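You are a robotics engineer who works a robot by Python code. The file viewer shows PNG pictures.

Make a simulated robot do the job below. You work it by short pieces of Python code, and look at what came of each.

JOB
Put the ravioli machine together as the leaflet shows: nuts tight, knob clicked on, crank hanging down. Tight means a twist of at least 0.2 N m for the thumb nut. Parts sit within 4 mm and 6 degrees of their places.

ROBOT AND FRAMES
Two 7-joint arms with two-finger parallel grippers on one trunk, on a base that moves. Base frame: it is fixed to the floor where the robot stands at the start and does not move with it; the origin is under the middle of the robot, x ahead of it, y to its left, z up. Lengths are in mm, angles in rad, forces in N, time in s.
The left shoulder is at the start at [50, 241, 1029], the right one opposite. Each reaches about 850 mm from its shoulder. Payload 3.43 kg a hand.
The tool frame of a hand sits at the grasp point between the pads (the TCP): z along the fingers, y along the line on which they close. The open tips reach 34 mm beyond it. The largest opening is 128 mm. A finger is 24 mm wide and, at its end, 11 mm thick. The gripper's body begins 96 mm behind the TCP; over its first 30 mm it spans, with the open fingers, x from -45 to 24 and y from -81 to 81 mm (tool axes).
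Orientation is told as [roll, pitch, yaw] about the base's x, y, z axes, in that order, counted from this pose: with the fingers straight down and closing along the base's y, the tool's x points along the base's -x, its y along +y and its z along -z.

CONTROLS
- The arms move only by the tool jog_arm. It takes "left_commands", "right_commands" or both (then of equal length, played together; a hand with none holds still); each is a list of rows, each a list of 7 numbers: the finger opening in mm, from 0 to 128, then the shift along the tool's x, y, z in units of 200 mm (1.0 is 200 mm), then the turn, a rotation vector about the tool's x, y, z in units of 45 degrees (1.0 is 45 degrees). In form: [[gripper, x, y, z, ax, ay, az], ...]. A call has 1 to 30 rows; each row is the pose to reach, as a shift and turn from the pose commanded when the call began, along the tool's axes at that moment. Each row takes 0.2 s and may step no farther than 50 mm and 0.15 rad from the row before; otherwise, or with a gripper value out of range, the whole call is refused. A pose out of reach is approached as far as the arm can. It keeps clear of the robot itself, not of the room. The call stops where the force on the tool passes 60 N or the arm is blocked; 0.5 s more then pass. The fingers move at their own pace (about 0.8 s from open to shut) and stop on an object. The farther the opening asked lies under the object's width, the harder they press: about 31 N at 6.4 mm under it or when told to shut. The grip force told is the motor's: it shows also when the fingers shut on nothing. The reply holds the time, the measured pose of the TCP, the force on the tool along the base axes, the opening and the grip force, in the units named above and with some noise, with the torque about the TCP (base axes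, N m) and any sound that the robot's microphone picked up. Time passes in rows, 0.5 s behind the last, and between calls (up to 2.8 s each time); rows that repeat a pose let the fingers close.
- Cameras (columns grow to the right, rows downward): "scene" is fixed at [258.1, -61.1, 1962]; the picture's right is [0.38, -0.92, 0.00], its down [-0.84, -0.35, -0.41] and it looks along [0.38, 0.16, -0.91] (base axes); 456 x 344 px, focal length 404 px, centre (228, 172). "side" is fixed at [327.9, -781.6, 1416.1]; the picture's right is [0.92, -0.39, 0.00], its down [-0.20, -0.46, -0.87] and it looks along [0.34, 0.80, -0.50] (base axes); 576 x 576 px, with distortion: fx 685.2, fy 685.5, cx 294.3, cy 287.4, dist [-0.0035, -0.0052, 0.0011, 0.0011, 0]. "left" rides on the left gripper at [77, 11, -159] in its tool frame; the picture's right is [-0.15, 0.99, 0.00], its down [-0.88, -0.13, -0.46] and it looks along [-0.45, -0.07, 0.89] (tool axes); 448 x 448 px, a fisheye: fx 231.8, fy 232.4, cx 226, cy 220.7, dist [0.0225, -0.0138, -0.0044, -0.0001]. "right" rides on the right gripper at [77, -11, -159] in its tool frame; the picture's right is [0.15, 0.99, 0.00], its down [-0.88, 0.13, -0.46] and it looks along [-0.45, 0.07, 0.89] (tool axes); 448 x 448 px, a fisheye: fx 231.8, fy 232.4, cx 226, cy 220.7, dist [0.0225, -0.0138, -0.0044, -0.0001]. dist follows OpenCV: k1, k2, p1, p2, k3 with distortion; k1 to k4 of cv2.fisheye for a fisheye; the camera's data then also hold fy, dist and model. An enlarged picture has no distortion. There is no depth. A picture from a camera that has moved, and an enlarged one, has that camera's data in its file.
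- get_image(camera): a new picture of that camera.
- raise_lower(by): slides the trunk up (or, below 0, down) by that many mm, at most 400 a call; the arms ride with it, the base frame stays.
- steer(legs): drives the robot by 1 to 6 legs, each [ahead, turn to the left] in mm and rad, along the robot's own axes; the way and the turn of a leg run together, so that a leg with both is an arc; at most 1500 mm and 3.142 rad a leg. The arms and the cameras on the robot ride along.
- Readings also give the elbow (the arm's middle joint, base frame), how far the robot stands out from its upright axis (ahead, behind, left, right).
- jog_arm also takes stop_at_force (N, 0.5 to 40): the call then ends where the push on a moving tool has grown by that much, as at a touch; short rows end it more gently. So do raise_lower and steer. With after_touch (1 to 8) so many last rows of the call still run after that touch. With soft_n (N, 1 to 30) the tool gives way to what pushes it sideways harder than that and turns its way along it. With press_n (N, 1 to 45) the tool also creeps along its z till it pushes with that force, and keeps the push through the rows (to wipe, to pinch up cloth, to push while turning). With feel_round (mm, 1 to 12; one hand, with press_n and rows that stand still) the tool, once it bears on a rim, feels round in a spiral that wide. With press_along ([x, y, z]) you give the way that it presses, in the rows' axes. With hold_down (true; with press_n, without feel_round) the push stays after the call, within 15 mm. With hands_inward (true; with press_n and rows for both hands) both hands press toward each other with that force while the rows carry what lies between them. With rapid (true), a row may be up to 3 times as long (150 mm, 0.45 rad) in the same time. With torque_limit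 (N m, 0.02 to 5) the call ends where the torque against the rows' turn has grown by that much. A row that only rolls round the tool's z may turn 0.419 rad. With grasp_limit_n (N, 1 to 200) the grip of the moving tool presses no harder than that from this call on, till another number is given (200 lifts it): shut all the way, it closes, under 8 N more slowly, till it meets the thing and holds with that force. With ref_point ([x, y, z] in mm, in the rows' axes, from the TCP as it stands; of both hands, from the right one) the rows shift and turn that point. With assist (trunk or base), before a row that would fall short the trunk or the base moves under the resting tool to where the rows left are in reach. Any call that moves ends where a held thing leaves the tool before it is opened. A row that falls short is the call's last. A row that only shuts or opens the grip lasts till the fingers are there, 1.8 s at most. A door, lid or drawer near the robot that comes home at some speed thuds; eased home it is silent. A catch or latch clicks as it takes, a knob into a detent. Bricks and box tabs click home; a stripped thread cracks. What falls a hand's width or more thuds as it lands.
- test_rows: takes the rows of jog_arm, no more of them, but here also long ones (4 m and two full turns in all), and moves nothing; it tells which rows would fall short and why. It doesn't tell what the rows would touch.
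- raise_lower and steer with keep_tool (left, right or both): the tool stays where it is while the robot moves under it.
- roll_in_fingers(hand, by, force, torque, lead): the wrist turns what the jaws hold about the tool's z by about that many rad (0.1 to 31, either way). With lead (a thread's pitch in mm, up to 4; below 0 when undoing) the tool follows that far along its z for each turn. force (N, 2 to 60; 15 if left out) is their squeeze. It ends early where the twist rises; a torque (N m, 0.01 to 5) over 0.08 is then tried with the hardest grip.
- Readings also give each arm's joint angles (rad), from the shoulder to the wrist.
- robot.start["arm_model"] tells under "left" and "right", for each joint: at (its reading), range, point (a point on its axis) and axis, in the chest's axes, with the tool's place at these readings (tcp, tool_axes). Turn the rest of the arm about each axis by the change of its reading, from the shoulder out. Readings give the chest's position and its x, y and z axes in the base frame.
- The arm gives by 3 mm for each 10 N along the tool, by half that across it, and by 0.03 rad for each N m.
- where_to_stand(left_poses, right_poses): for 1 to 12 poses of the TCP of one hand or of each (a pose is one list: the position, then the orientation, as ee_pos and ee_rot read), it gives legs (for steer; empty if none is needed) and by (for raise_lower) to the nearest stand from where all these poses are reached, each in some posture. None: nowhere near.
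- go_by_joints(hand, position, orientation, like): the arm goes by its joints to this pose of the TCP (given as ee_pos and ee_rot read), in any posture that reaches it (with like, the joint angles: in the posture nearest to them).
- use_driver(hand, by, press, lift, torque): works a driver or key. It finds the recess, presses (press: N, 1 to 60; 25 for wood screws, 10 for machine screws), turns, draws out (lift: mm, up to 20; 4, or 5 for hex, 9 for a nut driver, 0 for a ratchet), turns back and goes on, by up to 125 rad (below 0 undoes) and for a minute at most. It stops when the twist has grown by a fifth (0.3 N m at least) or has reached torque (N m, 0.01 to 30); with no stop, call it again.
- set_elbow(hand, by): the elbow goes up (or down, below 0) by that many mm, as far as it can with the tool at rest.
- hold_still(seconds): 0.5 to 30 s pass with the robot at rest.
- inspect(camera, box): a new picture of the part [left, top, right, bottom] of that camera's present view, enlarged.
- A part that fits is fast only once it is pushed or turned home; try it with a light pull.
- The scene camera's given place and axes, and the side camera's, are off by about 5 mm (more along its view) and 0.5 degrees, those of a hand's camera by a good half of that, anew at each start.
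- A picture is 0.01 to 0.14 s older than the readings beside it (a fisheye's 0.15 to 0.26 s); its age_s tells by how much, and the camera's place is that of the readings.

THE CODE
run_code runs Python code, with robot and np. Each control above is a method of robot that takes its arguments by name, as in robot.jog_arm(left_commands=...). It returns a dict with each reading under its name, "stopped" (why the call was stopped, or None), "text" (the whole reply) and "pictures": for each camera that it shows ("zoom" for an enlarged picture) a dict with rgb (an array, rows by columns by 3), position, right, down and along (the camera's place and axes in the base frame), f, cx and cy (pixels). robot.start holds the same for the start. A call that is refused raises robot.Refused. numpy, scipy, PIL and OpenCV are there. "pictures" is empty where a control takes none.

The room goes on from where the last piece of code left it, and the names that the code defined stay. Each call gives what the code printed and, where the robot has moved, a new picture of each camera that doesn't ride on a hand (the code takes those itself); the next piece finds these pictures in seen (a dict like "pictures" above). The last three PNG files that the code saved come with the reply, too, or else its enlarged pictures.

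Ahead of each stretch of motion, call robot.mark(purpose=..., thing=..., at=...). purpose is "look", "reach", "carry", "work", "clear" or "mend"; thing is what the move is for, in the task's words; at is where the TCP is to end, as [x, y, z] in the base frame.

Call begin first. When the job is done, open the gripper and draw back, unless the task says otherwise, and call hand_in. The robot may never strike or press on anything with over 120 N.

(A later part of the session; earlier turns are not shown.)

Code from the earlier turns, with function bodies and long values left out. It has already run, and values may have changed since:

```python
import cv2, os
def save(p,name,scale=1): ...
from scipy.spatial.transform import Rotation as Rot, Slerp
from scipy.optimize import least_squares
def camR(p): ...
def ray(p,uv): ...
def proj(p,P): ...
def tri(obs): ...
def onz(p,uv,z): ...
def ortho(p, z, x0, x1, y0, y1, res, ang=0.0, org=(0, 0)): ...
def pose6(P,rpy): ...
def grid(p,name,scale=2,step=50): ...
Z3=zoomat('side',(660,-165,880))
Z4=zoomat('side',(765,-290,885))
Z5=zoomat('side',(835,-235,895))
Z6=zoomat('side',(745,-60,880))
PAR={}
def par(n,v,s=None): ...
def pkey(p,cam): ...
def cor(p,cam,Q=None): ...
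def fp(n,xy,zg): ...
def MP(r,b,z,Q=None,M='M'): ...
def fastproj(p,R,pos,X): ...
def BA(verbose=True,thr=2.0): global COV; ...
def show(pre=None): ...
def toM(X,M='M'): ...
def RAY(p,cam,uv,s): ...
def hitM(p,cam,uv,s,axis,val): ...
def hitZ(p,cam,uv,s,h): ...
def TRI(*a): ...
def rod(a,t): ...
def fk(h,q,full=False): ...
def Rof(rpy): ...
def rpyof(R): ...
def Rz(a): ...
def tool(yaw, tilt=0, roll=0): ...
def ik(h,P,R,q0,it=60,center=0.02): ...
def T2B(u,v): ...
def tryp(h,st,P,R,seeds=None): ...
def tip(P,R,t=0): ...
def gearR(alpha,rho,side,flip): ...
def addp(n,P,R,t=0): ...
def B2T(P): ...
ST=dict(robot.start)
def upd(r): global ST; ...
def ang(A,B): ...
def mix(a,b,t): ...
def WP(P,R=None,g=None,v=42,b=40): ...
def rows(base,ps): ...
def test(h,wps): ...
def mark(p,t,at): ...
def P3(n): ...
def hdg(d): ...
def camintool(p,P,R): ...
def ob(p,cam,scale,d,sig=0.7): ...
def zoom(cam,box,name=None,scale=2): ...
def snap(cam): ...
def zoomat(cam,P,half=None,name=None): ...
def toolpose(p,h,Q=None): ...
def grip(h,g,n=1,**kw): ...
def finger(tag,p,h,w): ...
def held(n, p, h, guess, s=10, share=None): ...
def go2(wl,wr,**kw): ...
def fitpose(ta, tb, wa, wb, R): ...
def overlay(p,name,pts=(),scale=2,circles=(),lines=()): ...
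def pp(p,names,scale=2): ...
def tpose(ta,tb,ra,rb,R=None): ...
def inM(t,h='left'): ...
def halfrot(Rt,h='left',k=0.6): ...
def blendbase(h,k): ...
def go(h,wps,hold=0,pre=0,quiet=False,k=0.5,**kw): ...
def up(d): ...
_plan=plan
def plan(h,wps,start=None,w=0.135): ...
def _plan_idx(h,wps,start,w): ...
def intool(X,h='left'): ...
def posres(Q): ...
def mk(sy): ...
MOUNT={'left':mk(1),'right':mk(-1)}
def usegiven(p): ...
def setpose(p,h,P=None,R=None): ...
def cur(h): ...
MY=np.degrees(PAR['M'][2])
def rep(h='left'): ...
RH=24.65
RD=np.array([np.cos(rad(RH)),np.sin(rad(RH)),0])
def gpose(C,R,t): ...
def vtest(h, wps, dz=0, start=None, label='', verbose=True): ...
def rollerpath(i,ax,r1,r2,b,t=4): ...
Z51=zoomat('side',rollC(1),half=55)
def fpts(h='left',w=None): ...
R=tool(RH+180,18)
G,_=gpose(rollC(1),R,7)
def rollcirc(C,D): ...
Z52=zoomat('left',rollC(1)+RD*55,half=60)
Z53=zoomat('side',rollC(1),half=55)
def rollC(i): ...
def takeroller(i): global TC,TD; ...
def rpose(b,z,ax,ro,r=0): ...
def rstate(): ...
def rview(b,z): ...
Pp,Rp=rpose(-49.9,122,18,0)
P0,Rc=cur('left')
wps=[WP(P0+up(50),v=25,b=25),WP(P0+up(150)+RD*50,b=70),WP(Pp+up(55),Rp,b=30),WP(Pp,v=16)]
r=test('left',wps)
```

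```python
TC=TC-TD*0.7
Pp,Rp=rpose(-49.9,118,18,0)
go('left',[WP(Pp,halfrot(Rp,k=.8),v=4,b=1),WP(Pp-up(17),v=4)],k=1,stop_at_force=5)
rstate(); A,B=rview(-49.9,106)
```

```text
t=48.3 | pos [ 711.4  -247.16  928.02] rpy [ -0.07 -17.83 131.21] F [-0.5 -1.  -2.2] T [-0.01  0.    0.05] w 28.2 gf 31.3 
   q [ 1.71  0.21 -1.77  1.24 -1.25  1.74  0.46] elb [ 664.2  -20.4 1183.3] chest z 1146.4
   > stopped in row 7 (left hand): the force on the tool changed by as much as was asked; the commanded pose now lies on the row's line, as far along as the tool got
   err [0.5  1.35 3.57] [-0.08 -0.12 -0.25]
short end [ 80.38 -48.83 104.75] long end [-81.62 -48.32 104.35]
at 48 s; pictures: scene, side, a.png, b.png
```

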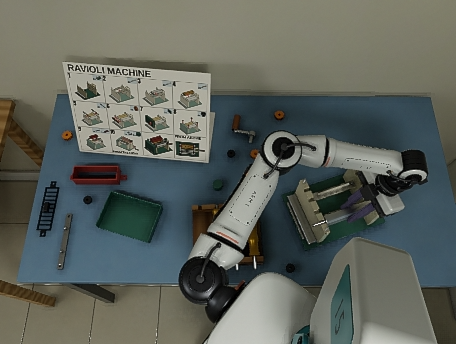

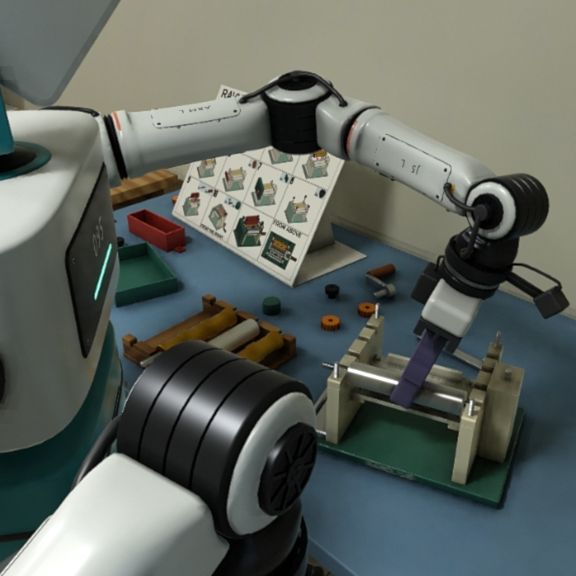

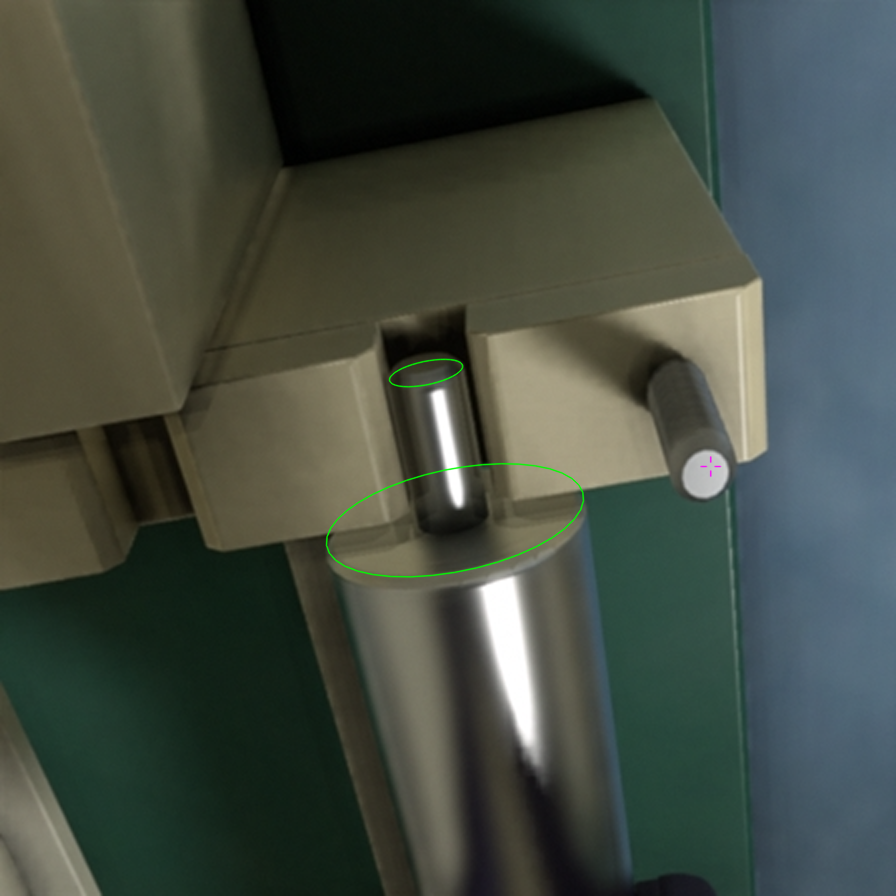

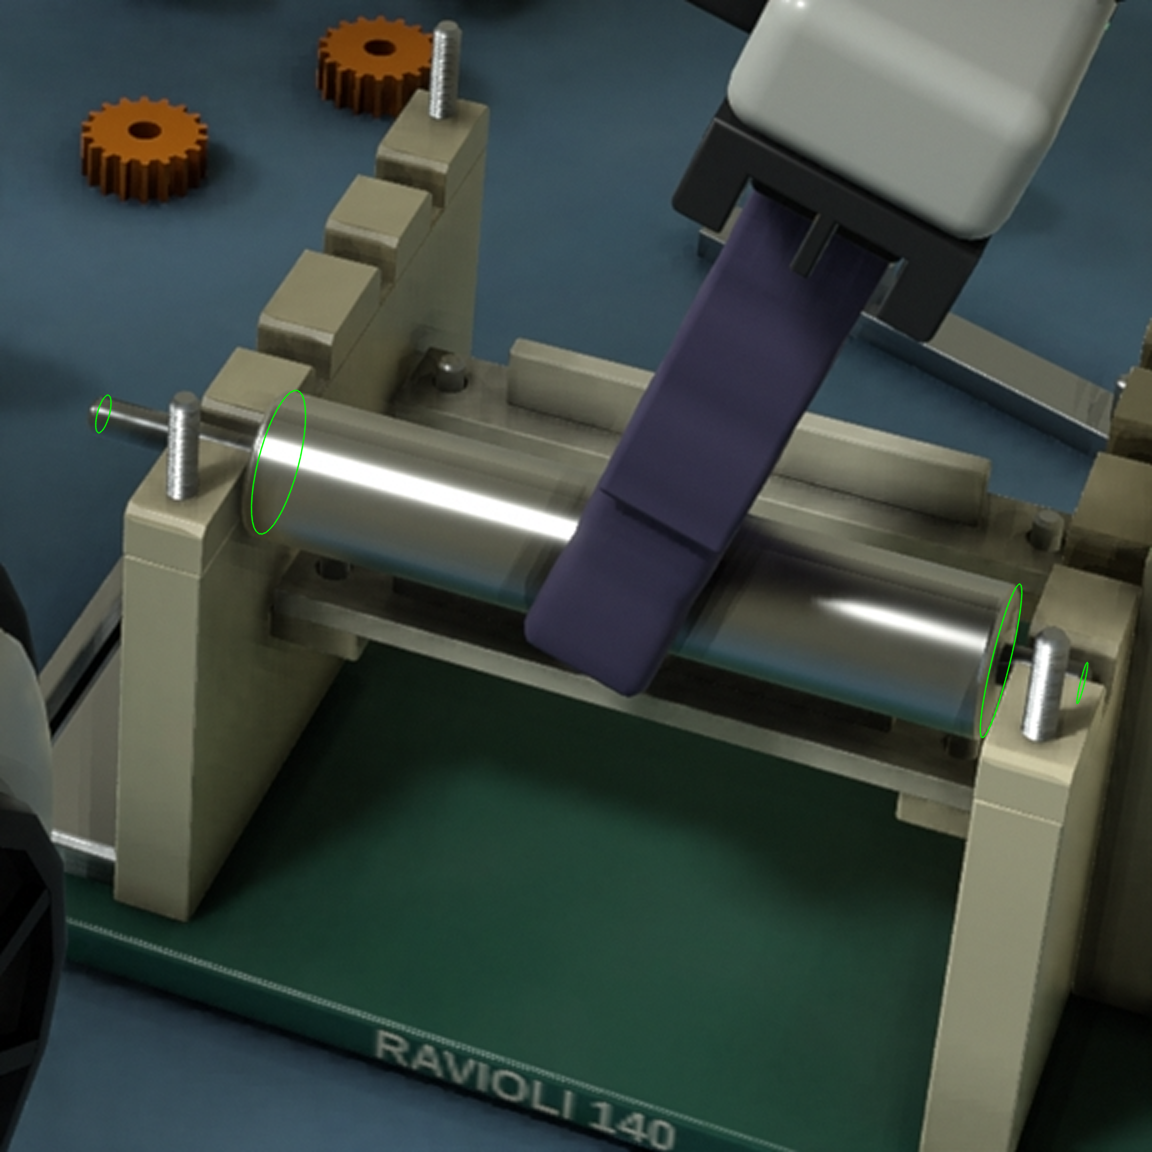

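```python
def gray(p): 
    g=cv2.GaussianBlur(cv2.cvtColor(p['rgb'],cv2.COLOR_RGB2GRAY).astype(np.float32),(0,0),1.0); return np.sqrt(np.hypot(cv2.Sobel(g,cv2.CV_32F,1,0),cv2.Sobel(g,cv2.CV_32F,0,1))+1)
def track(old,cam,Xold,Xguess,hw=28,sr=40):
    new=zoomat(cam,Xguess); u0=proj(cor(old,cam),Xold); u1=proj(cor(new,cam),Xguess)
    i0=np.round(u0).astype(int); i1=np.round(u1).astype(int)
    T=gray(old)[i0[1]-hw:i0[1]+hw,i0[0]-hw:i0[0]+hw]; S=gray(new)[i1[1]-hw-sr:i1[1]+hw+sr,i1[0]-hw-sr:i1[0]+hw+sr]
    m=cv2.matchTemplate(S,T,cv2.TM_CCOEFF_NORMED); _,sc,_,(x,y)=cv2.minMaxLoc(m)
    sub=lambda a,b,c:0.5*(a-c)/(a-2*b+c)
    dx=sub(*m[y,x-1:x+2]) if 0<x<m.shape[1]-1 else 0; dy=sub(*m[y-1:y+2,x]) if 0<y<m.shape[0]-1 else 0
    uv=i1+np.array([x+dx-sr,y+dy-sr])+(u0-i0)
    return onz(cor(new,cam),uv,Xold[2]),sc
M0=PAR['M'].copy(); Q0=dict(M=M0,zt=PAR['zt'])
def pk(p,cam,uv,s,z): return toM(hitZ(p,cam,uv,s,z))
FE=[(Z4,'side',pk(Z4,'side',(1100,353),2,119)),(Z4,'side',pk(Z4,'side',(612,750),2,100)),(Z3,'side',pk(Z3,'side',(392,680),2,100)),(Z3,'side',pk(Z3,'side',(502,384),2,133.5)),(Z5,'side',pk(Z5,'side',(655,157),2,133.5)),(Z6,'side',pk(Z6,'side',(754,349),2,133.5)),(Z5,'side',pk(Z5,'side',(966,602),2,119))]
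FE[0]=(Z5,'side',pk(Z5,'side',(868,918),2,119))
def mcheck(update=False,minsc=0.7):
    A=[];Bq=[]
    for old,cam,m in FE:
        try: X,sc=track(old,cam,MP(*m,Q0),MP(*m))
        except Exception as e: print('x',end=' '); continue
        d=toM(X)-m; print('%s sc=%.2f d=%s'%(m.round(),sc,d[:2].round(2)),end=' | ')
        if sc>minsc: A.append(m); Bq.append(X)
    if len(A)>=2:
        f=lambda x:np.concatenate([(MP(*m,dict(M=x,zt=PAR['zt']))-X)[:2] for m,X in zip(A,Bq)])
        x=least_squares(f,PAR['M'],loss='soft_l1',f_scale=0.3).x; print('\n frame shift',(x-PAR['M'])*[1,1,57.3],'n',len(A))
        if update: PAR['M']=x
P0,Rc=cur('left')
mark('clear','first steel roller',P0-Rc[:,2]*40)
grip('left',36)
R=tool(RH+180,11,10); G,_=gpose(rollC(3),R,4.5)
wps=[WP(P0-Rc[:,2]*30+up(50),v=30,b=30),WP(G+up(125)+RD*30-R[:,2]*20,R,b=70),WP(G-R[:,2]*35,v=22)]
r=test('left',wps+[WP(G)])
if 'short' not in r['text']:
    mark('reach','second steel roller',G)
    go('left',wps,k=1)
    Z54=zoomat('left',rollC(3)+RD*15,half=90); overlay(Z54,'a.png',circles=rollcirc(rollC(3),RD))
    mcheck()
    zoomat('side',MP(-10,-40,100),half=90,name='b.png')
```

```text
t=49.1 | pos [ 711.46 -247.14  928.05] rpy [ -0.07 -17.84 131.21] F [-0.2  0.9 -0.4] T [-0.02  0.    0.  ] w 36.2 gf 0.1 
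   q [ 1.71  0.21 -1.77  1.24 -1.25  1.74  0.46] elb [ 664.2  -20.4 1183.3] chest z 1146.5
18 rows: every row is in reach
t=52.9 | pos [568.64  31.4  889.95] rpy [ -10.44  -11.08 -153.41] F [ 0.7 -0.5 -0.2] T [-0.04 -0.02  0.01] w 36.2 gf 0.1 
   q [ 1.9   1.36 -2.04  2.35 -1.41  1.57  1.71] elb [ 526.1  291.3 1167.8] chest z 1146.6
   err [-3.12  0.19 -0.51] [ 0.11  0.33 -0.04]
[123. -28. 119.] sc=0.98 d=[-0.02 -0.06] | [ 89. -82. 100.] sc=0.96 d=[-0.05  0.03] | [-89. -82. 100.] sc=0.98 d=[-0.01 -0.03] | [-81. -74. 134.] sc=0.90 d=[-0.01 -0.07] | [ 81.  74. 134.] sc=0.72 d=[-0.04 -0.01] | [-81.  74. 134.] sc=0.77 d=[-0.1   0.06] | [123.  28. 119.] sc=0.99 d=[-0.04  0.06] | 
 frame shift [-0.03  0.03  0.01] n 7
at 53 s; pictures: scene, side, a.png, b.png
```

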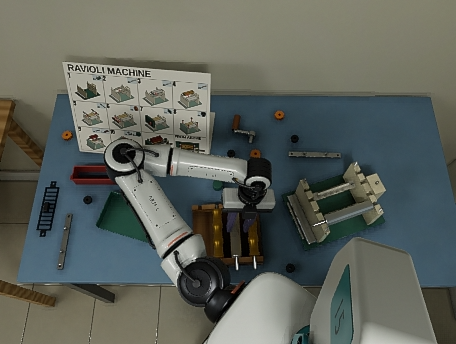

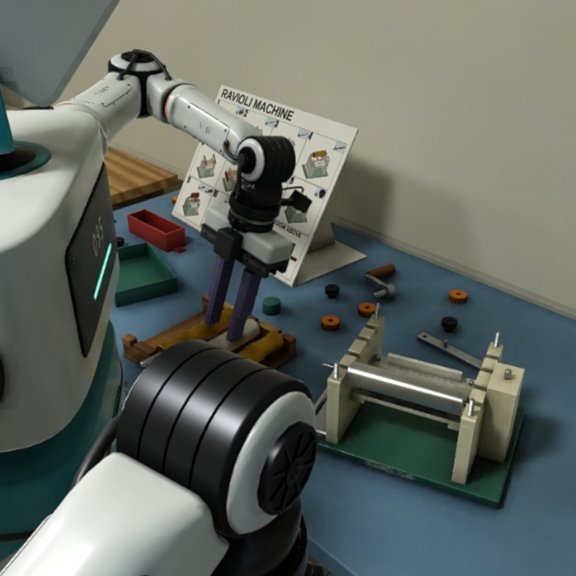

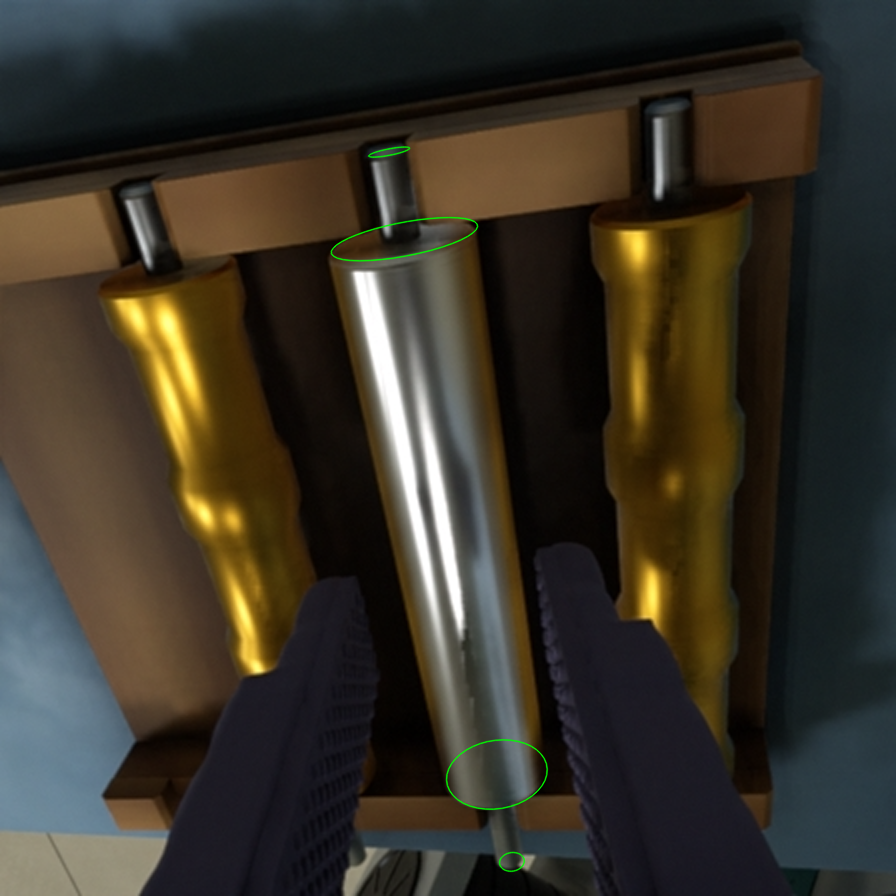

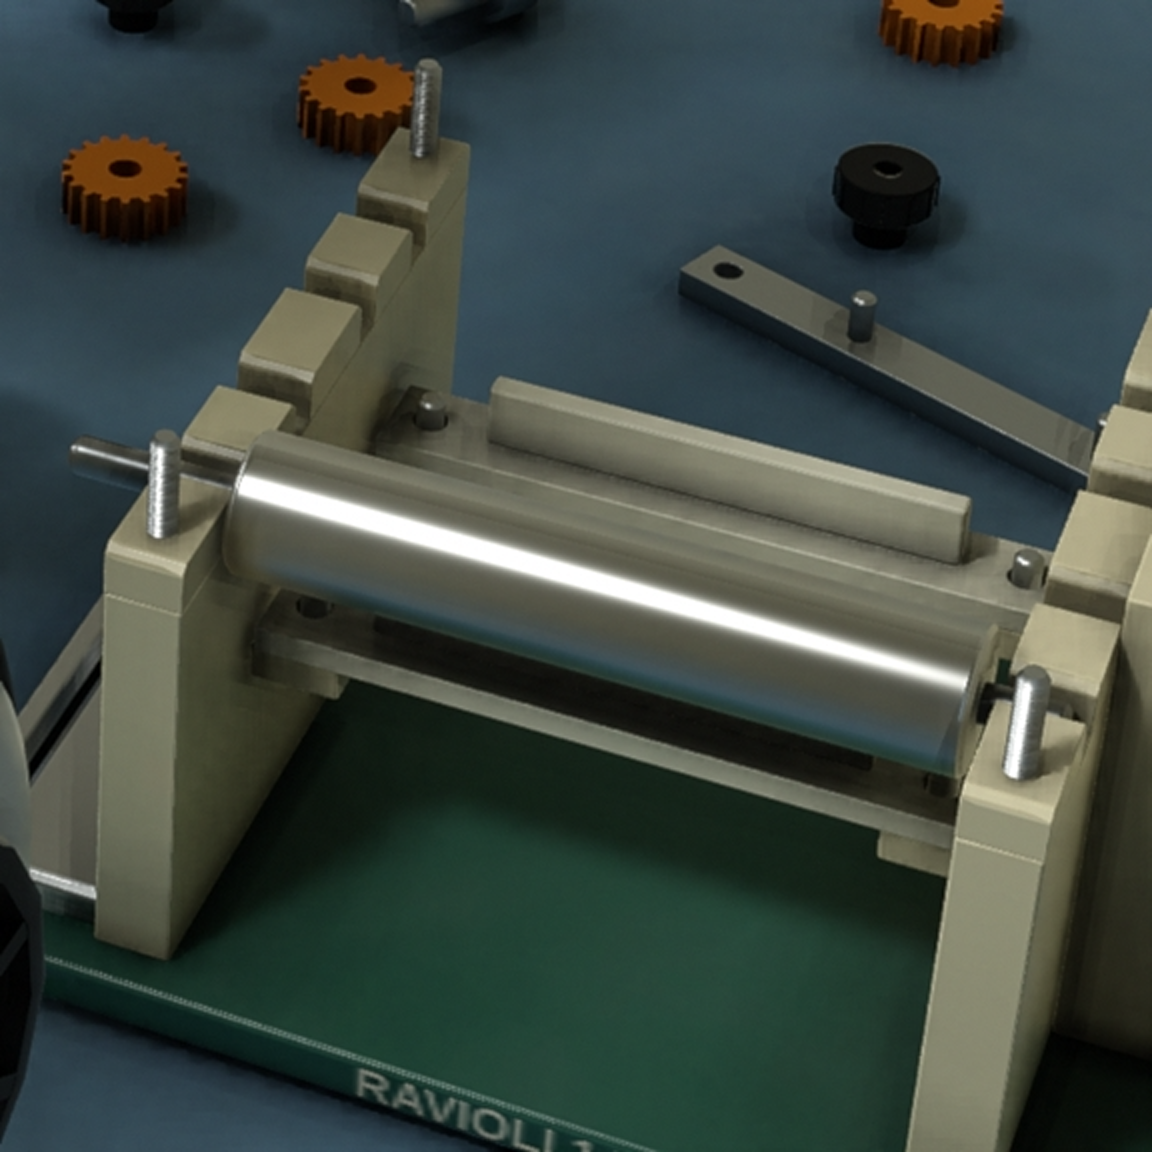

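```python
go('left',[WP(G,R,v=14)],k=1)
grip('left',0)
if 25<ST['left_width']<30:
    takeroller(3); TC=TC-TD*0.7; print(TC,TD)
    Pp,Rp=rpose(-18.9,126,11,-49); P0,Rc=cur('left'); Pp=Pp-[2.5,0.5,1]
    mark('carry','second steel roller',Pp-up(21))
    wps=[WP(P0+up(50),v=25,b=25),WP(P0+up(140)+RD*50,b=70),WP(Pp+up(50),Rp,b=30),WP(Pp,v=16)]
    r=test('left',wps)
    if 'short' not in r['text']:
        go('left',wps,hold=1,k=1); rstate(); A,B=rview(-18.9,122)
```

```text
t=54.2 | pos [563.7   33.79 857.11] rpy [  -9.92  -10.7  -153.5 ] F [-0.1 -0.7 -0.6] T [ 0.   -0.02  0.  ] w 36.2 gf 0.1 
   q [ 1.82  1.37 -2.09  2.36 -1.51  1.48  1.71] elb [ 523.5  290.2 1153.4] chest z 1146.6
   err [ 0.5  -0.06  0.49] [-0.17 -0.23 -0.03]
t=54.9 | pos [563.47  34.15 857.02] rpy [  -9.94  -10.7  -153.54] F [0.1 1.7 0.9] T [ 0.03  0.05 -0.03] w 28.2 gf 31.4 
   q [ 1.82  1.37 -2.09  2.36 -1.52  1.49  1.71] elb [ 523.5  290.2 1153.4] chest z 1146.6
[-1.06  0.   30.06] [ 0.98  0.   -0.19]
19 rows: every row is in reach
t=59.1 | pos [ 746.94 -211.82  942.3 ] rpy [ 49.37  -7.05 123.45] F [-0.2  0.8 -1.8] T [ 0.02 -0.03  0.01] w 28.2 gf 31.8 
   q [ 1.51  0.43 -1.66  0.82 -0.73  1.79 -0.19] elb [ 668.5   48.2 1129.4] chest z 1148.7
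   err [ 1.02 -0.61 -0.27] [ 0.04 -0.14  0.3 ]
short end [ 80.99 -20.31 124.76] long end [-81.01 -21.16 124.59]
at 59 s; pictures: scene, side, a.png, b.png
```

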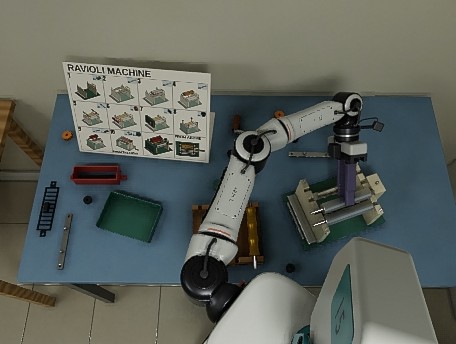

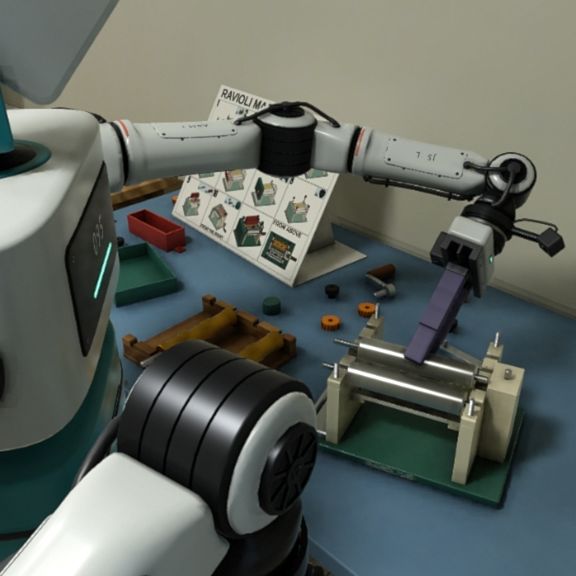

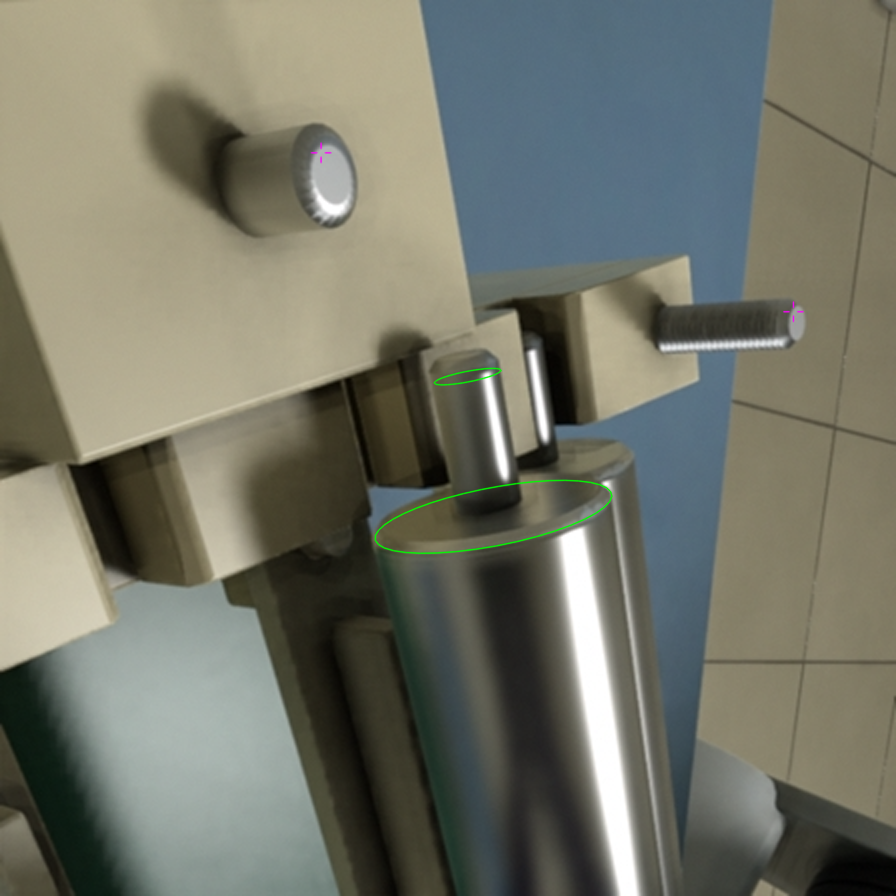

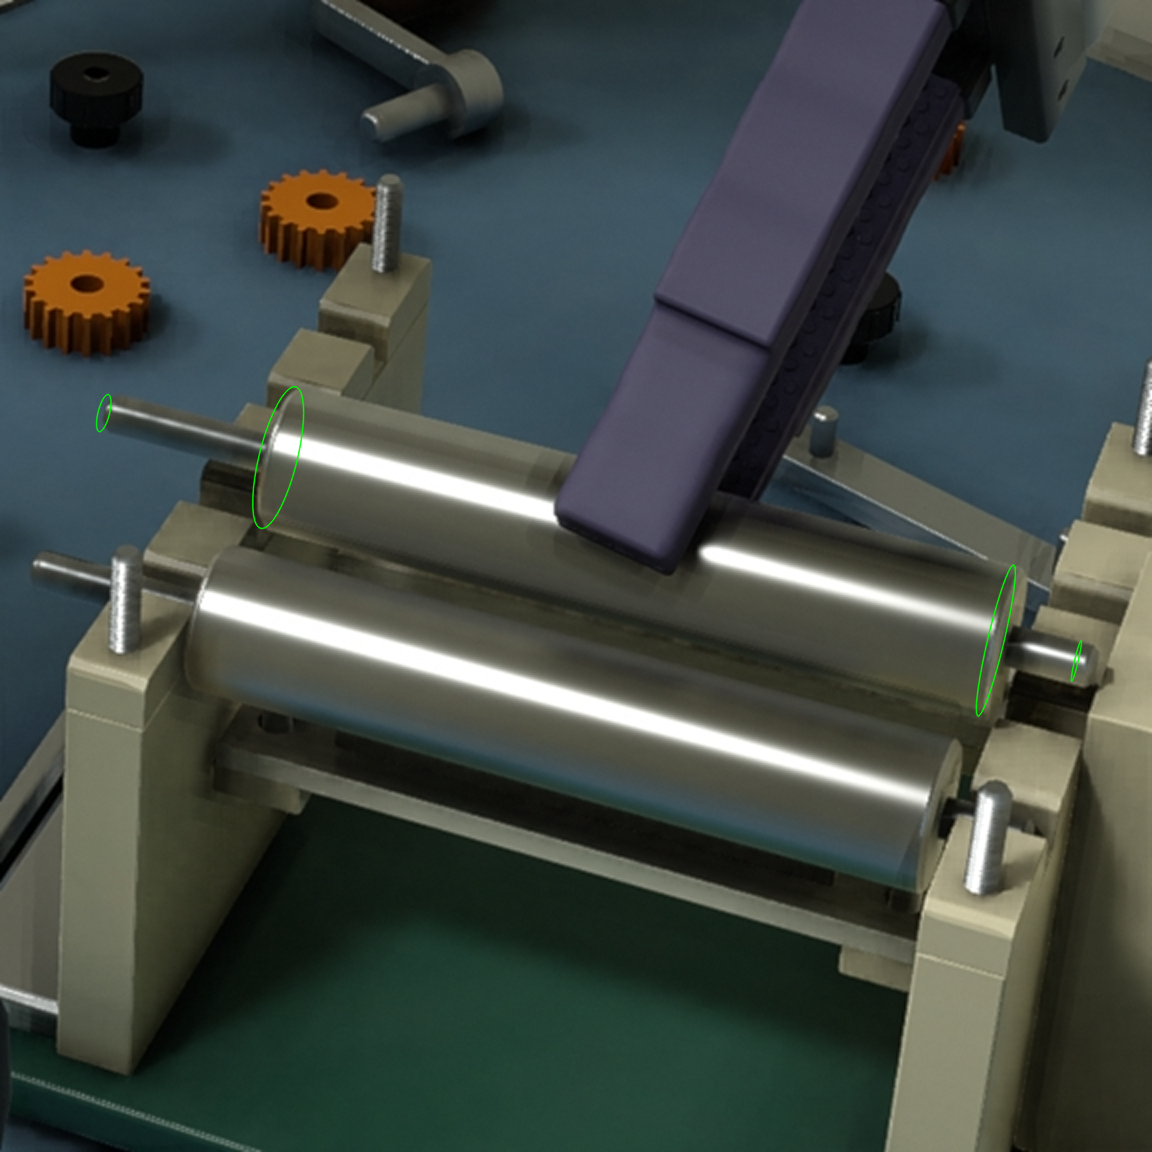

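```python
c_=np.array(ST['chest position']); A_=np.array(ST['chest axes']).T; Pf,Rf=fk('left',ST['left_joint angles'])
print('given',cur('left')[0],'read',ST['left_ee_pos'],'fk',c_+A_@Pf, 'age',A['age_s'])
def poseoff(p,d,scale=2,srot=0.002,st=2.0):
    # world shift (and small turn) of the hand camera that explains the picked pixels
    q=cor(p,p['cam']); R=camR(q)
    def f(x):
        R2=cv2.Rodrigues(x[3:].copy())[0]@R
        return np.concatenate([(fastproj(q,R2,q['position']+x[:3],P3(n) if isinstance(n,str) else np.array(n))*scale-np.array(uv))/1.5 for n,uv in d]+[x[:3]/st,x[3:]/srot])
    r=least_squares(f,np.zeros(6)); x=r.x
    P,Rt=cur(p['cam']); dP=x[:3]+np.cross(x[3:],P+Rt[:,2]*30-q['position'])
    print('pose offset at tips',dP,'in frame',toM(P+dP)-toM(P),'rot',x[3:]*1000,'res',r.fun[:-6]*1.5); return dP
dP=poseoff(A,[('peg',(333,178)),('studFR',(797,322)),('boxFL',(476,331)),('boxBL',(80,461))])
```

```text
given [ 746.94 -211.82  942.3 ] read [751.0, -211.6, 943.2] fk [ 750.6  -211.38  942.76] age 0.186
pose offset at tips [ 2.25 -0.49  0.39] in frame [1.86 1.37 0.39] rot [-0.3  -0.36 -2.65] res [-0.78 -1.12 -0.91  2.79  1.87 -0.95 -0.11 -0.1 ]
at 59 s; pictures: none, as the robot has not moved
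```

```python
BIAS={'left':np.array([1.7,0.1,0.2]),'right':np.array([0.5,0.5,-0.5])}
_CUR={}; LOG=[]
def cur(h):
    key=(h,ST['time'])
    if key not in _CUR:
        p=robot.get_image(camera=h)['pictures'][h]; Rt=camR(p)@MOUNT[h][1].T; Pg=np.array(p['position'])-Rt@MOUNT[h][0]
        Pr=np.array(ST[h+'_ee_pos'])-BIAS[h]; Rr=Rof(ST[h+'_ee_rot']); dr=Rot.from_matrix(Rr@Rt.T).as_rotvec()
        _CUR[key]=((Pg+Pr)/2,cv2.Rodrigues(dr*0.35)[0]@Rt); LOG.append((key,Pg,Pr-Pg,dr*1000))
    return _CUR[key][0].copy(),_CUR[key][1].copy()
def setpose(p,h,P,R):
    p['position']=P+R@MOUNT[h][0]; p['right'],p['down'],p['along']=(R@MOUNT[h][1]).T; return p
NS=[.6,.6,.6,.0013,.0013,.0013]
def fix(p,d,scale=2,srot=0.0015,st=1.5):
    h=p['cam']; q=cor(p,h); R=camR(q)
    def f(x):
        R2=cv2.Rodrigues(x[3:].copy())[0]@R
        return np.concatenate([(fastproj(q,R2,q['position']+x[:3],P3(n) if isinstance(n,str) else np.array(n))*scale-np.array(uv))/1.5 for n,uv in d]+[x[:3]/st,x[3:]/srot])
    r=least_squares(f,np.zeros(6)); x=r.x; P,Rt=cur(h); E=cv2.Rodrigues(x[3:].copy())[0]
    P2=q['position']+x[:3]+E@(P-q['position']); _CUR[(h,ST['time'])]=(P2,E@Rt); setpose(p,h,P2,E@Rt)
    print('pose fixed by',P2-P,'rot',x[3:]*1000,'res',r.fun[:-6]*1.5)
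_rep=rep
def rep(h='left'):
    _rep(h); l=[x for x in LOG if x[0]==(h,ST['time'])][-1]; print('   read-given',l[2],l[3])
setpose(A,'left',*cur('left')); fix(A,[('peg',(333,178)),('studFR',(797,322)),('boxFL',(476,331)),('boxBL',(80,461))]); rstate()
Pp,Rp=rpose(-18.9,119,11,-49)
go('left',[WP(Pp,halfrot(Rp,k=.7),v=4,b=1),WP(Pp-up(17),v=4)],k=1,stop_at_force=5)
rstate(); A,B=rview(-18.9,106)
```

```text
pose fixed by [ 1.05 -0.63  0.04] rot [-0.2  -0.28 -1.84] res [-0.62 -1.24 -1.05  3.15  1.85 -0.84 -0.14 -0.36]
short end [ 82.85 -19.16 125.18] long end [-79.15 -19.68 124.96]
t=61.2 | pos [ 746.51 -210.29  923.5 ] rpy [ 49.8   -6.85 123.37] F [-0.6 -0.2  0.2] T [-0.11 -0.08 -0.04] w 28.2 gf 30.9 
   q [ 1.48  0.42 -1.66  0.8  -0.74  1.77 -0.22] elb [ 666.9   46.4 1119.4] chest z 1148.7
   > stopped in row 7 (left hand): the force on the tool changed by as much as was asked; the commanded pose now lies on the row's line, as far along as the tool got
   read-given [-1.83 -1.41 -0.01] [ 0.68  0.17 -0.29]
   err [-1.9   0.42  3.94] [-0.36  0.15  0.21]
short end [ 79.59 -19.81 106.32] long end [-82.4  -20.57 105.76]
at 61 s; pictures: scene, side, a.png, b.png
```

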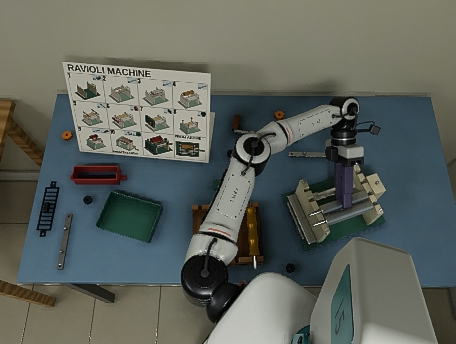

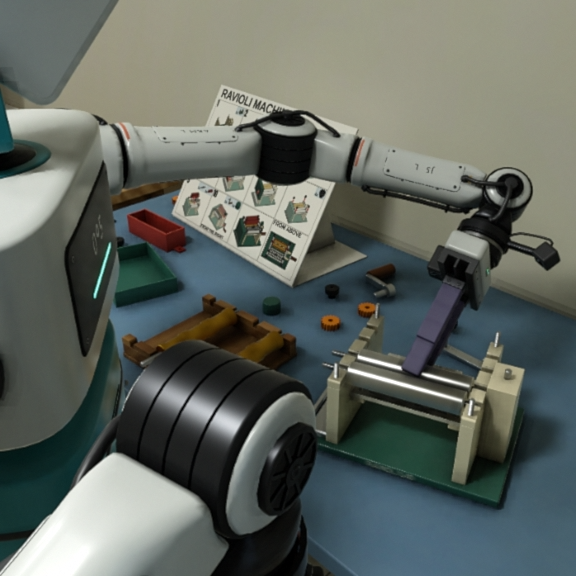

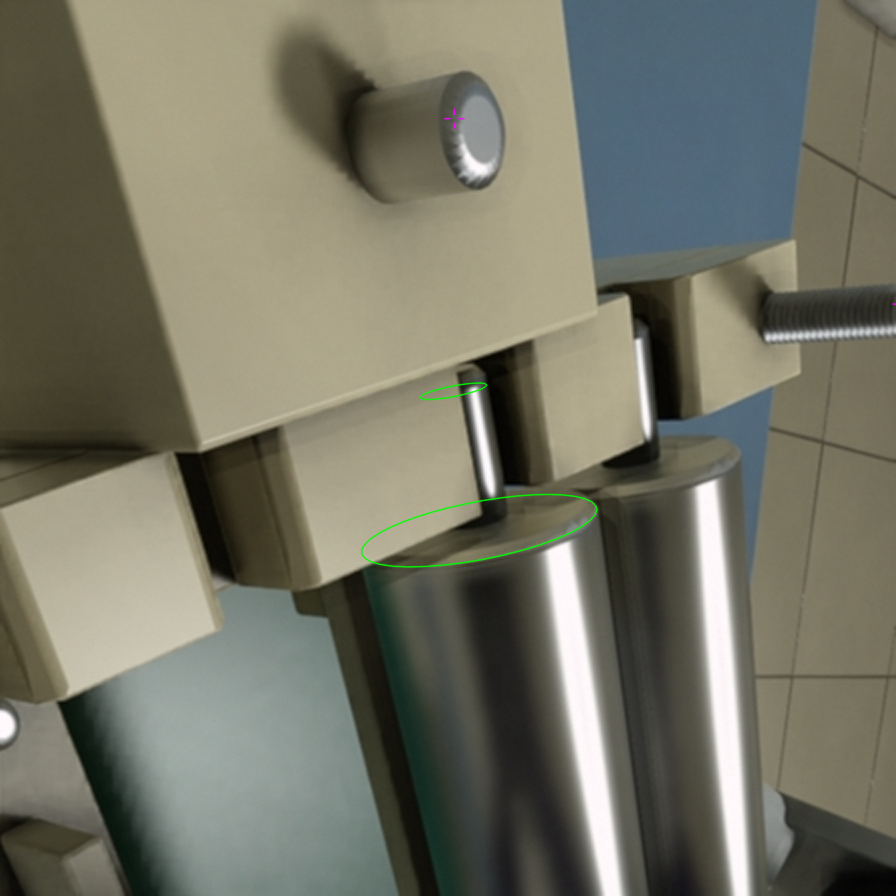

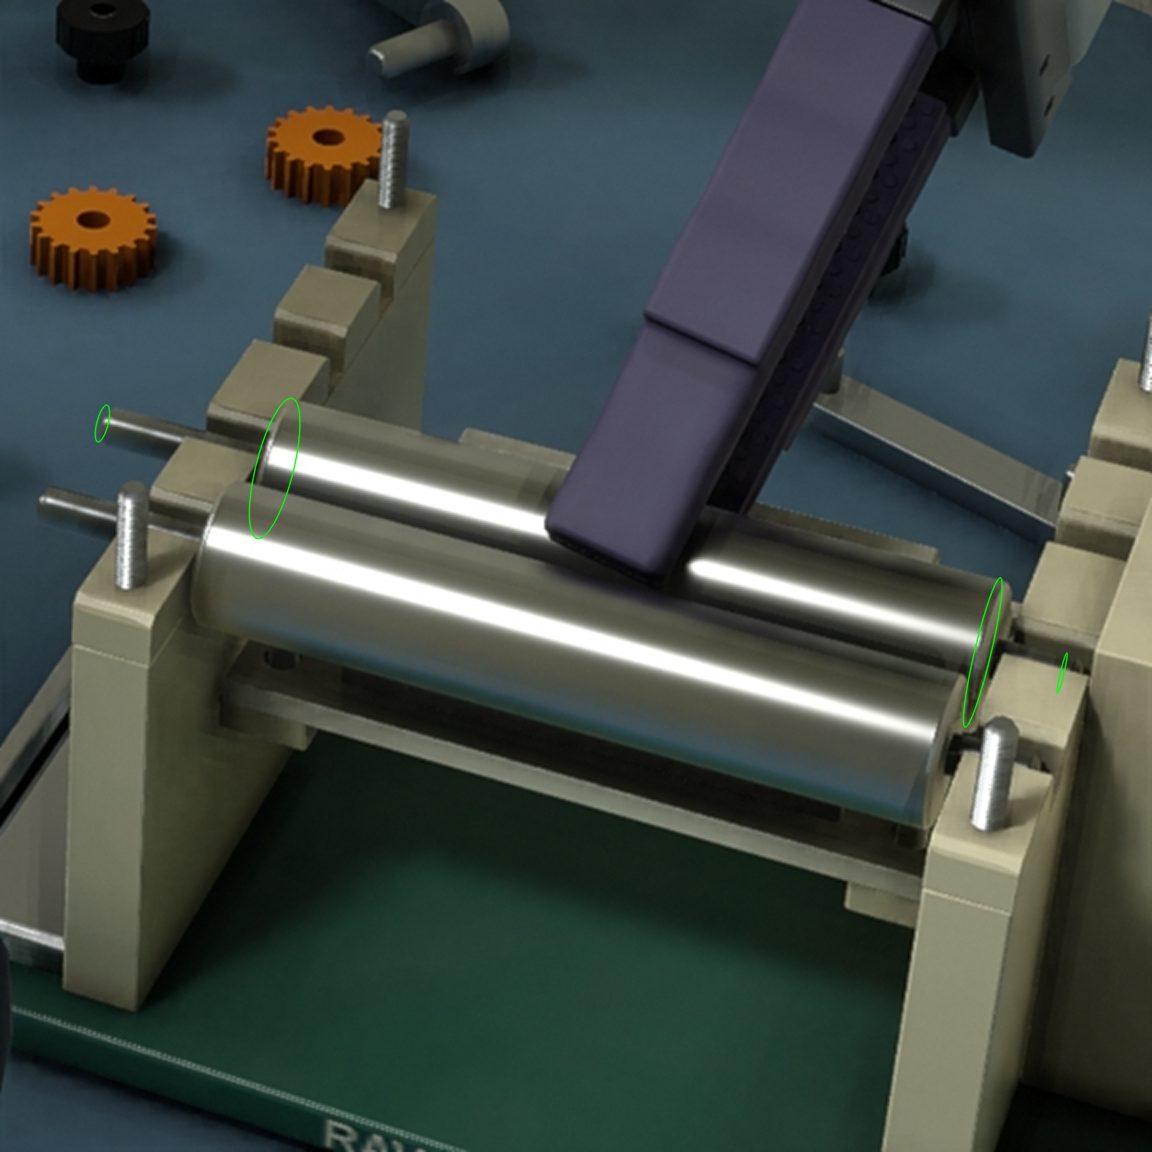

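```python
P0,Rc=cur('left')
R=tool(RH+180,0,33); G,_=gpose(rollC(2),R,3.5)
wps=[WP(P0-Rc[:,2]*24,v=14,b=8),WP(P0-Rc[:,2]*24+up(60),v=35,b=30),WP(G+up(110)+RD*40-R[:,2]*30,R,b=70),WP(G-R[:,2]*35,g=36,v=22)]
r=test('left',wps+[WP(G)])
if 'short' not in r['text']:
    mark('clear','second steel roller',P0-Rc[:,2]*24)
    grip('left',33)
    mark('reach','first brass roller',G)
    go('left',wps,k=1)
    Z54=zoomat('left',rollC(2)+RD*15,half=90); overlay(Z54,'a.png',circles=rollcirc(rollC(2),RD))
    mcheck()
    Z55=zoomat('side',MP(-10,-30,100),half=90); overlay(Z55,'b.png',circles=rollcirc(MP(0,-18.9,104.3),MP(1,0,0)-MP(0,0,0))+rollcirc(MP(0,-49.9,104.3),MP(1,0,0)-MP(0,0,0)))
```

```text
22 rows: every row is in reach
t=62.0 | pos [ 747.14 -210.58  923.25] rpy [ 49.64  -7.36 123.45] F [-0.6  0.2  1.6] T [ 0.02  0.01 -0.01] w 33.4 gf 0.0 
   q [ 1.48  0.42 -1.66  0.8  -0.74  1.78 -0.22] elb [ 666.8   44.7 1118.3] chest z 1148.7
   read-given [-2.48 -1.23  0.51] [-1.22  0.4   3.76]
t=66.8 | pos [550.97  49.77 881.21] rpy [ -32.81    0.21 -155.97] F [0.3 0.1 0.1] T [ 0.02  0.01 -0.02] w 36.4 gf 0.1 
   q [ 1.88  0.97 -2.2   2.35 -1.45  1.7   2.04] elb [ 609.4  209.9 1195.4] chest z 1148.2
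   read-given [-1.14  0.06 -1.42] [-2.1  -1.64 -1.29]
   err [ 1.15  0.67 -1.83] [-0.09 -0.26 -0.62]
[123. -28. 119.] sc=0.98 d=[-0.02 -0.06] | [ 89. -82. 100.] sc=0.96 d=[-0.05  0.03] | [-89. -82. 100.] sc=0.98 d=[-0.02 -0.03] | [-81. -74. 134.] sc=0.90 d=[-0.02 -0.07] | [ 81.  74. 134.] sc=0.72 d=[-0.03  0.02] | [-81.  74. 134.] sc=0.82 d=[-0.15  0.04] | [123.  28. 119.] sc=0.99 d=[-0.04  0.06] | 
 frame shift [-0.04  0.03  0.01] n 7
at 67 s; pictures: scene, side, a.png, b.png
```

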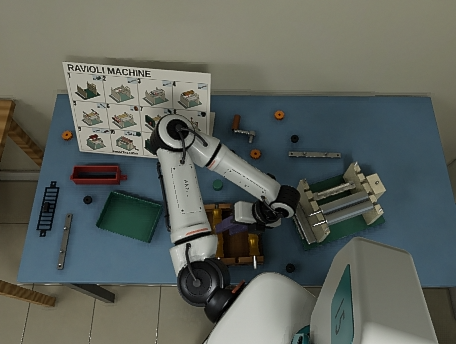

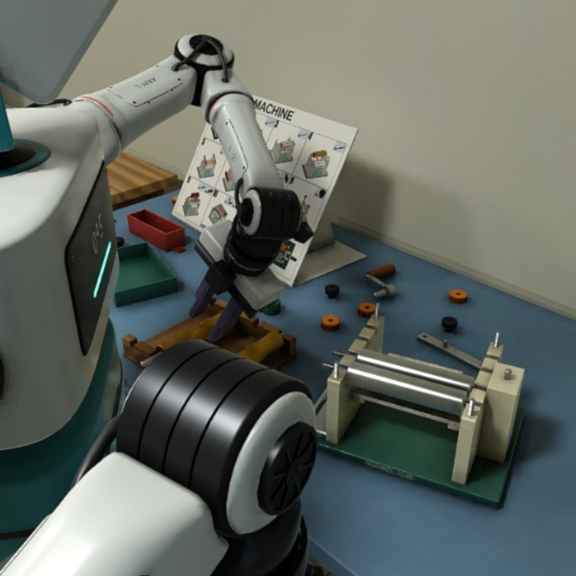

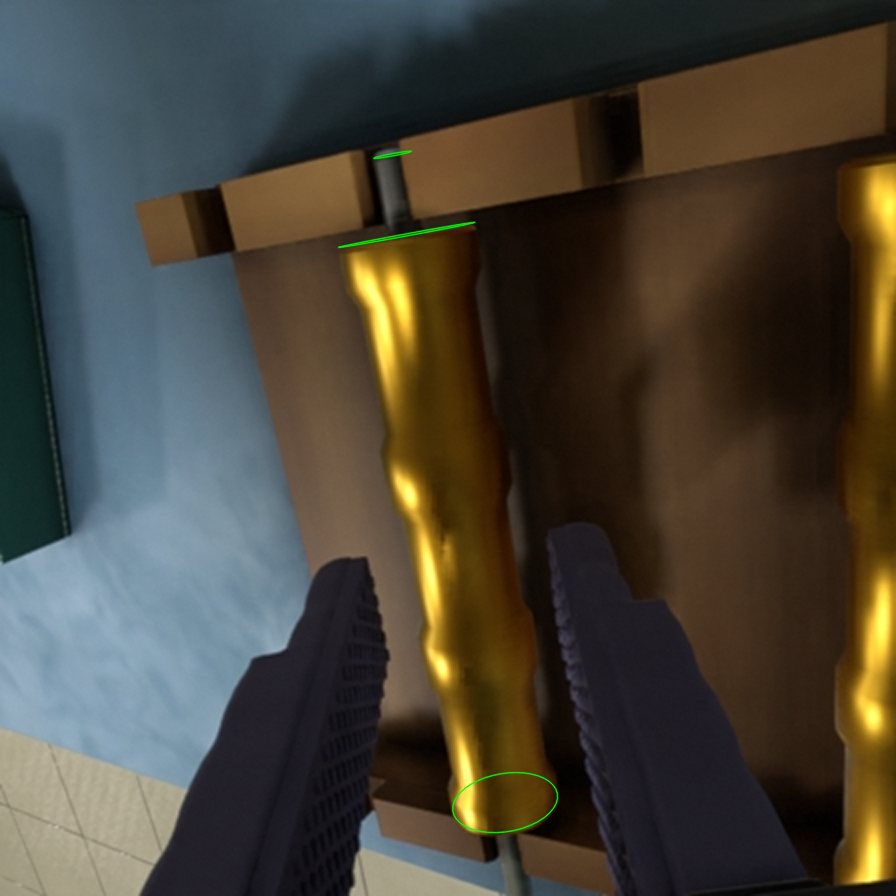

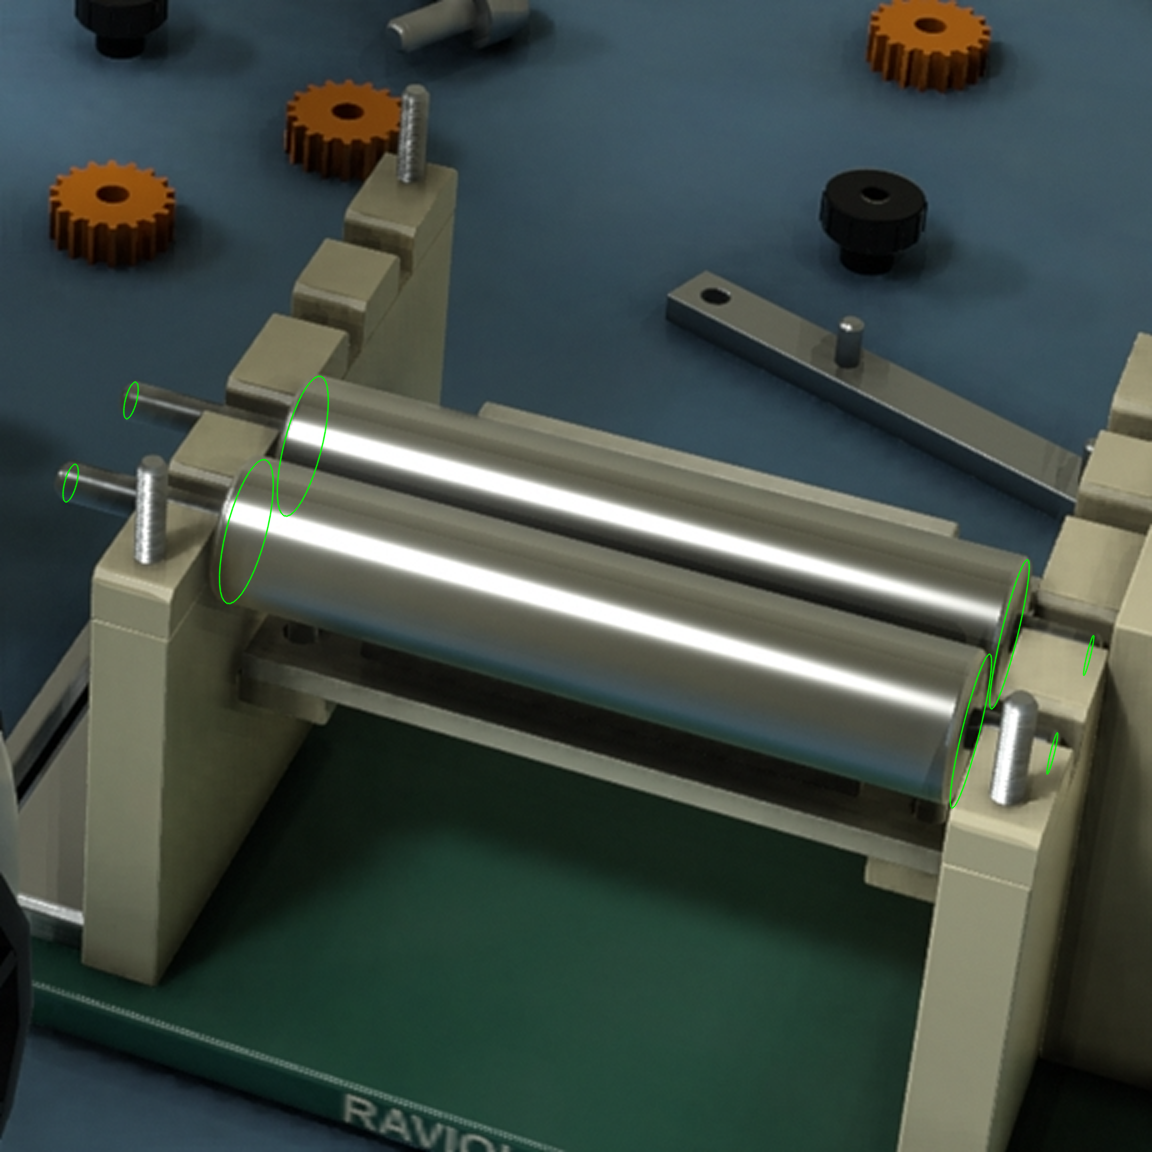

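```python
go('left',[WP(G,R,v=14)],k=0.8)
grip('left',0)
if 22<ST['left_width']<30:
    takeroller(2); print(TC,TD)
    Pp,Rp=rpose(18.9,127,0,-31); P0,Rc=cur('left'); Pp=Pp-[1,0,0]
    mark('carry','first brass roller',Pp-up(22))
    wps=[WP(P0+up(50),v=25,b=25),WP(P0+up(140)+RD*60,b=70),WP(Pp+up(50),Rp,b=30),WP(Pp,v=16)]
    r=test('left',wps)
    if 'short' not in r['text']:
        go('left',wps,hold=1); rstate(); A,B=rview(18.9,122); pp(A,['peg','studFR','studBR','boxFL','boxBL'])
```

```text
t=68.1 | pos [542.19  67.12 853.17] rpy [ -32.82   -0.45 -154.85] F [-0.3 -0.2 -0.8] T [-0.03  0.04  0.  ] w 36.4 gf 0.0 
   q [ 1.82  1.03 -2.26  2.35 -1.55  1.66  2.03] elb [ 596.9  222.  1179.3] chest z 1148.1
   read-given [-0.79 -1.83  0.85] [-1.17 -0.34 -1.98]
   err [ 0.32  0.69 -0.51] [-0.36  0.33  0.5 ]
t=68.7 | pos [541.72  66.99 853.63] rpy [ -32.85    0.07 -154.91] F [-0.6 -0.8 -0.2] T [ 0.    0.02 -0.04] w 28.4 gf 31.4 
   q [ 1.82  1.03 -2.26  2.36 -1.56  1.66  2.04] elb [ 596.1  224.2 1177. ] chest z 1148.1
   read-given [-0.84 -1.17  0.34] [-0.56  0.18  0.98]
[-0.    0.   30.14] [ 1.  0. -0.]
20 rows: every row is in reach
t=73.2 | pos [ 767.91 -184.49  950.23] rpy [ 31.02  -0.16 131.45] F [-1.   0.2 -2.3] T [ 0.06 -0.02  0.02] w 28.4 gf 30.6 
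   q [ 1.66  0.65 -1.71  1.24 -0.93  1.5   0.01] elb [ 655.7  115.8 1168.8] chest z 1145.5
   read-given [ 0.18 -2.22  0.14] [-1.49  2.06  1.3 ]
   err [ 1.44  0.66 -0.93] [-0.01  0.02  0.17]
short end [ 80.84  19.9  126.06] long end [-81.16  19.41 126.08]
{'peg': (585, 148), 'studFR': (1032, 334), 'studBR': (34, 483), 'boxFL': (724, 313), 'boxBL': (365, 357)}
at 73 s; pictures: scene, side, a.png, b.png
```

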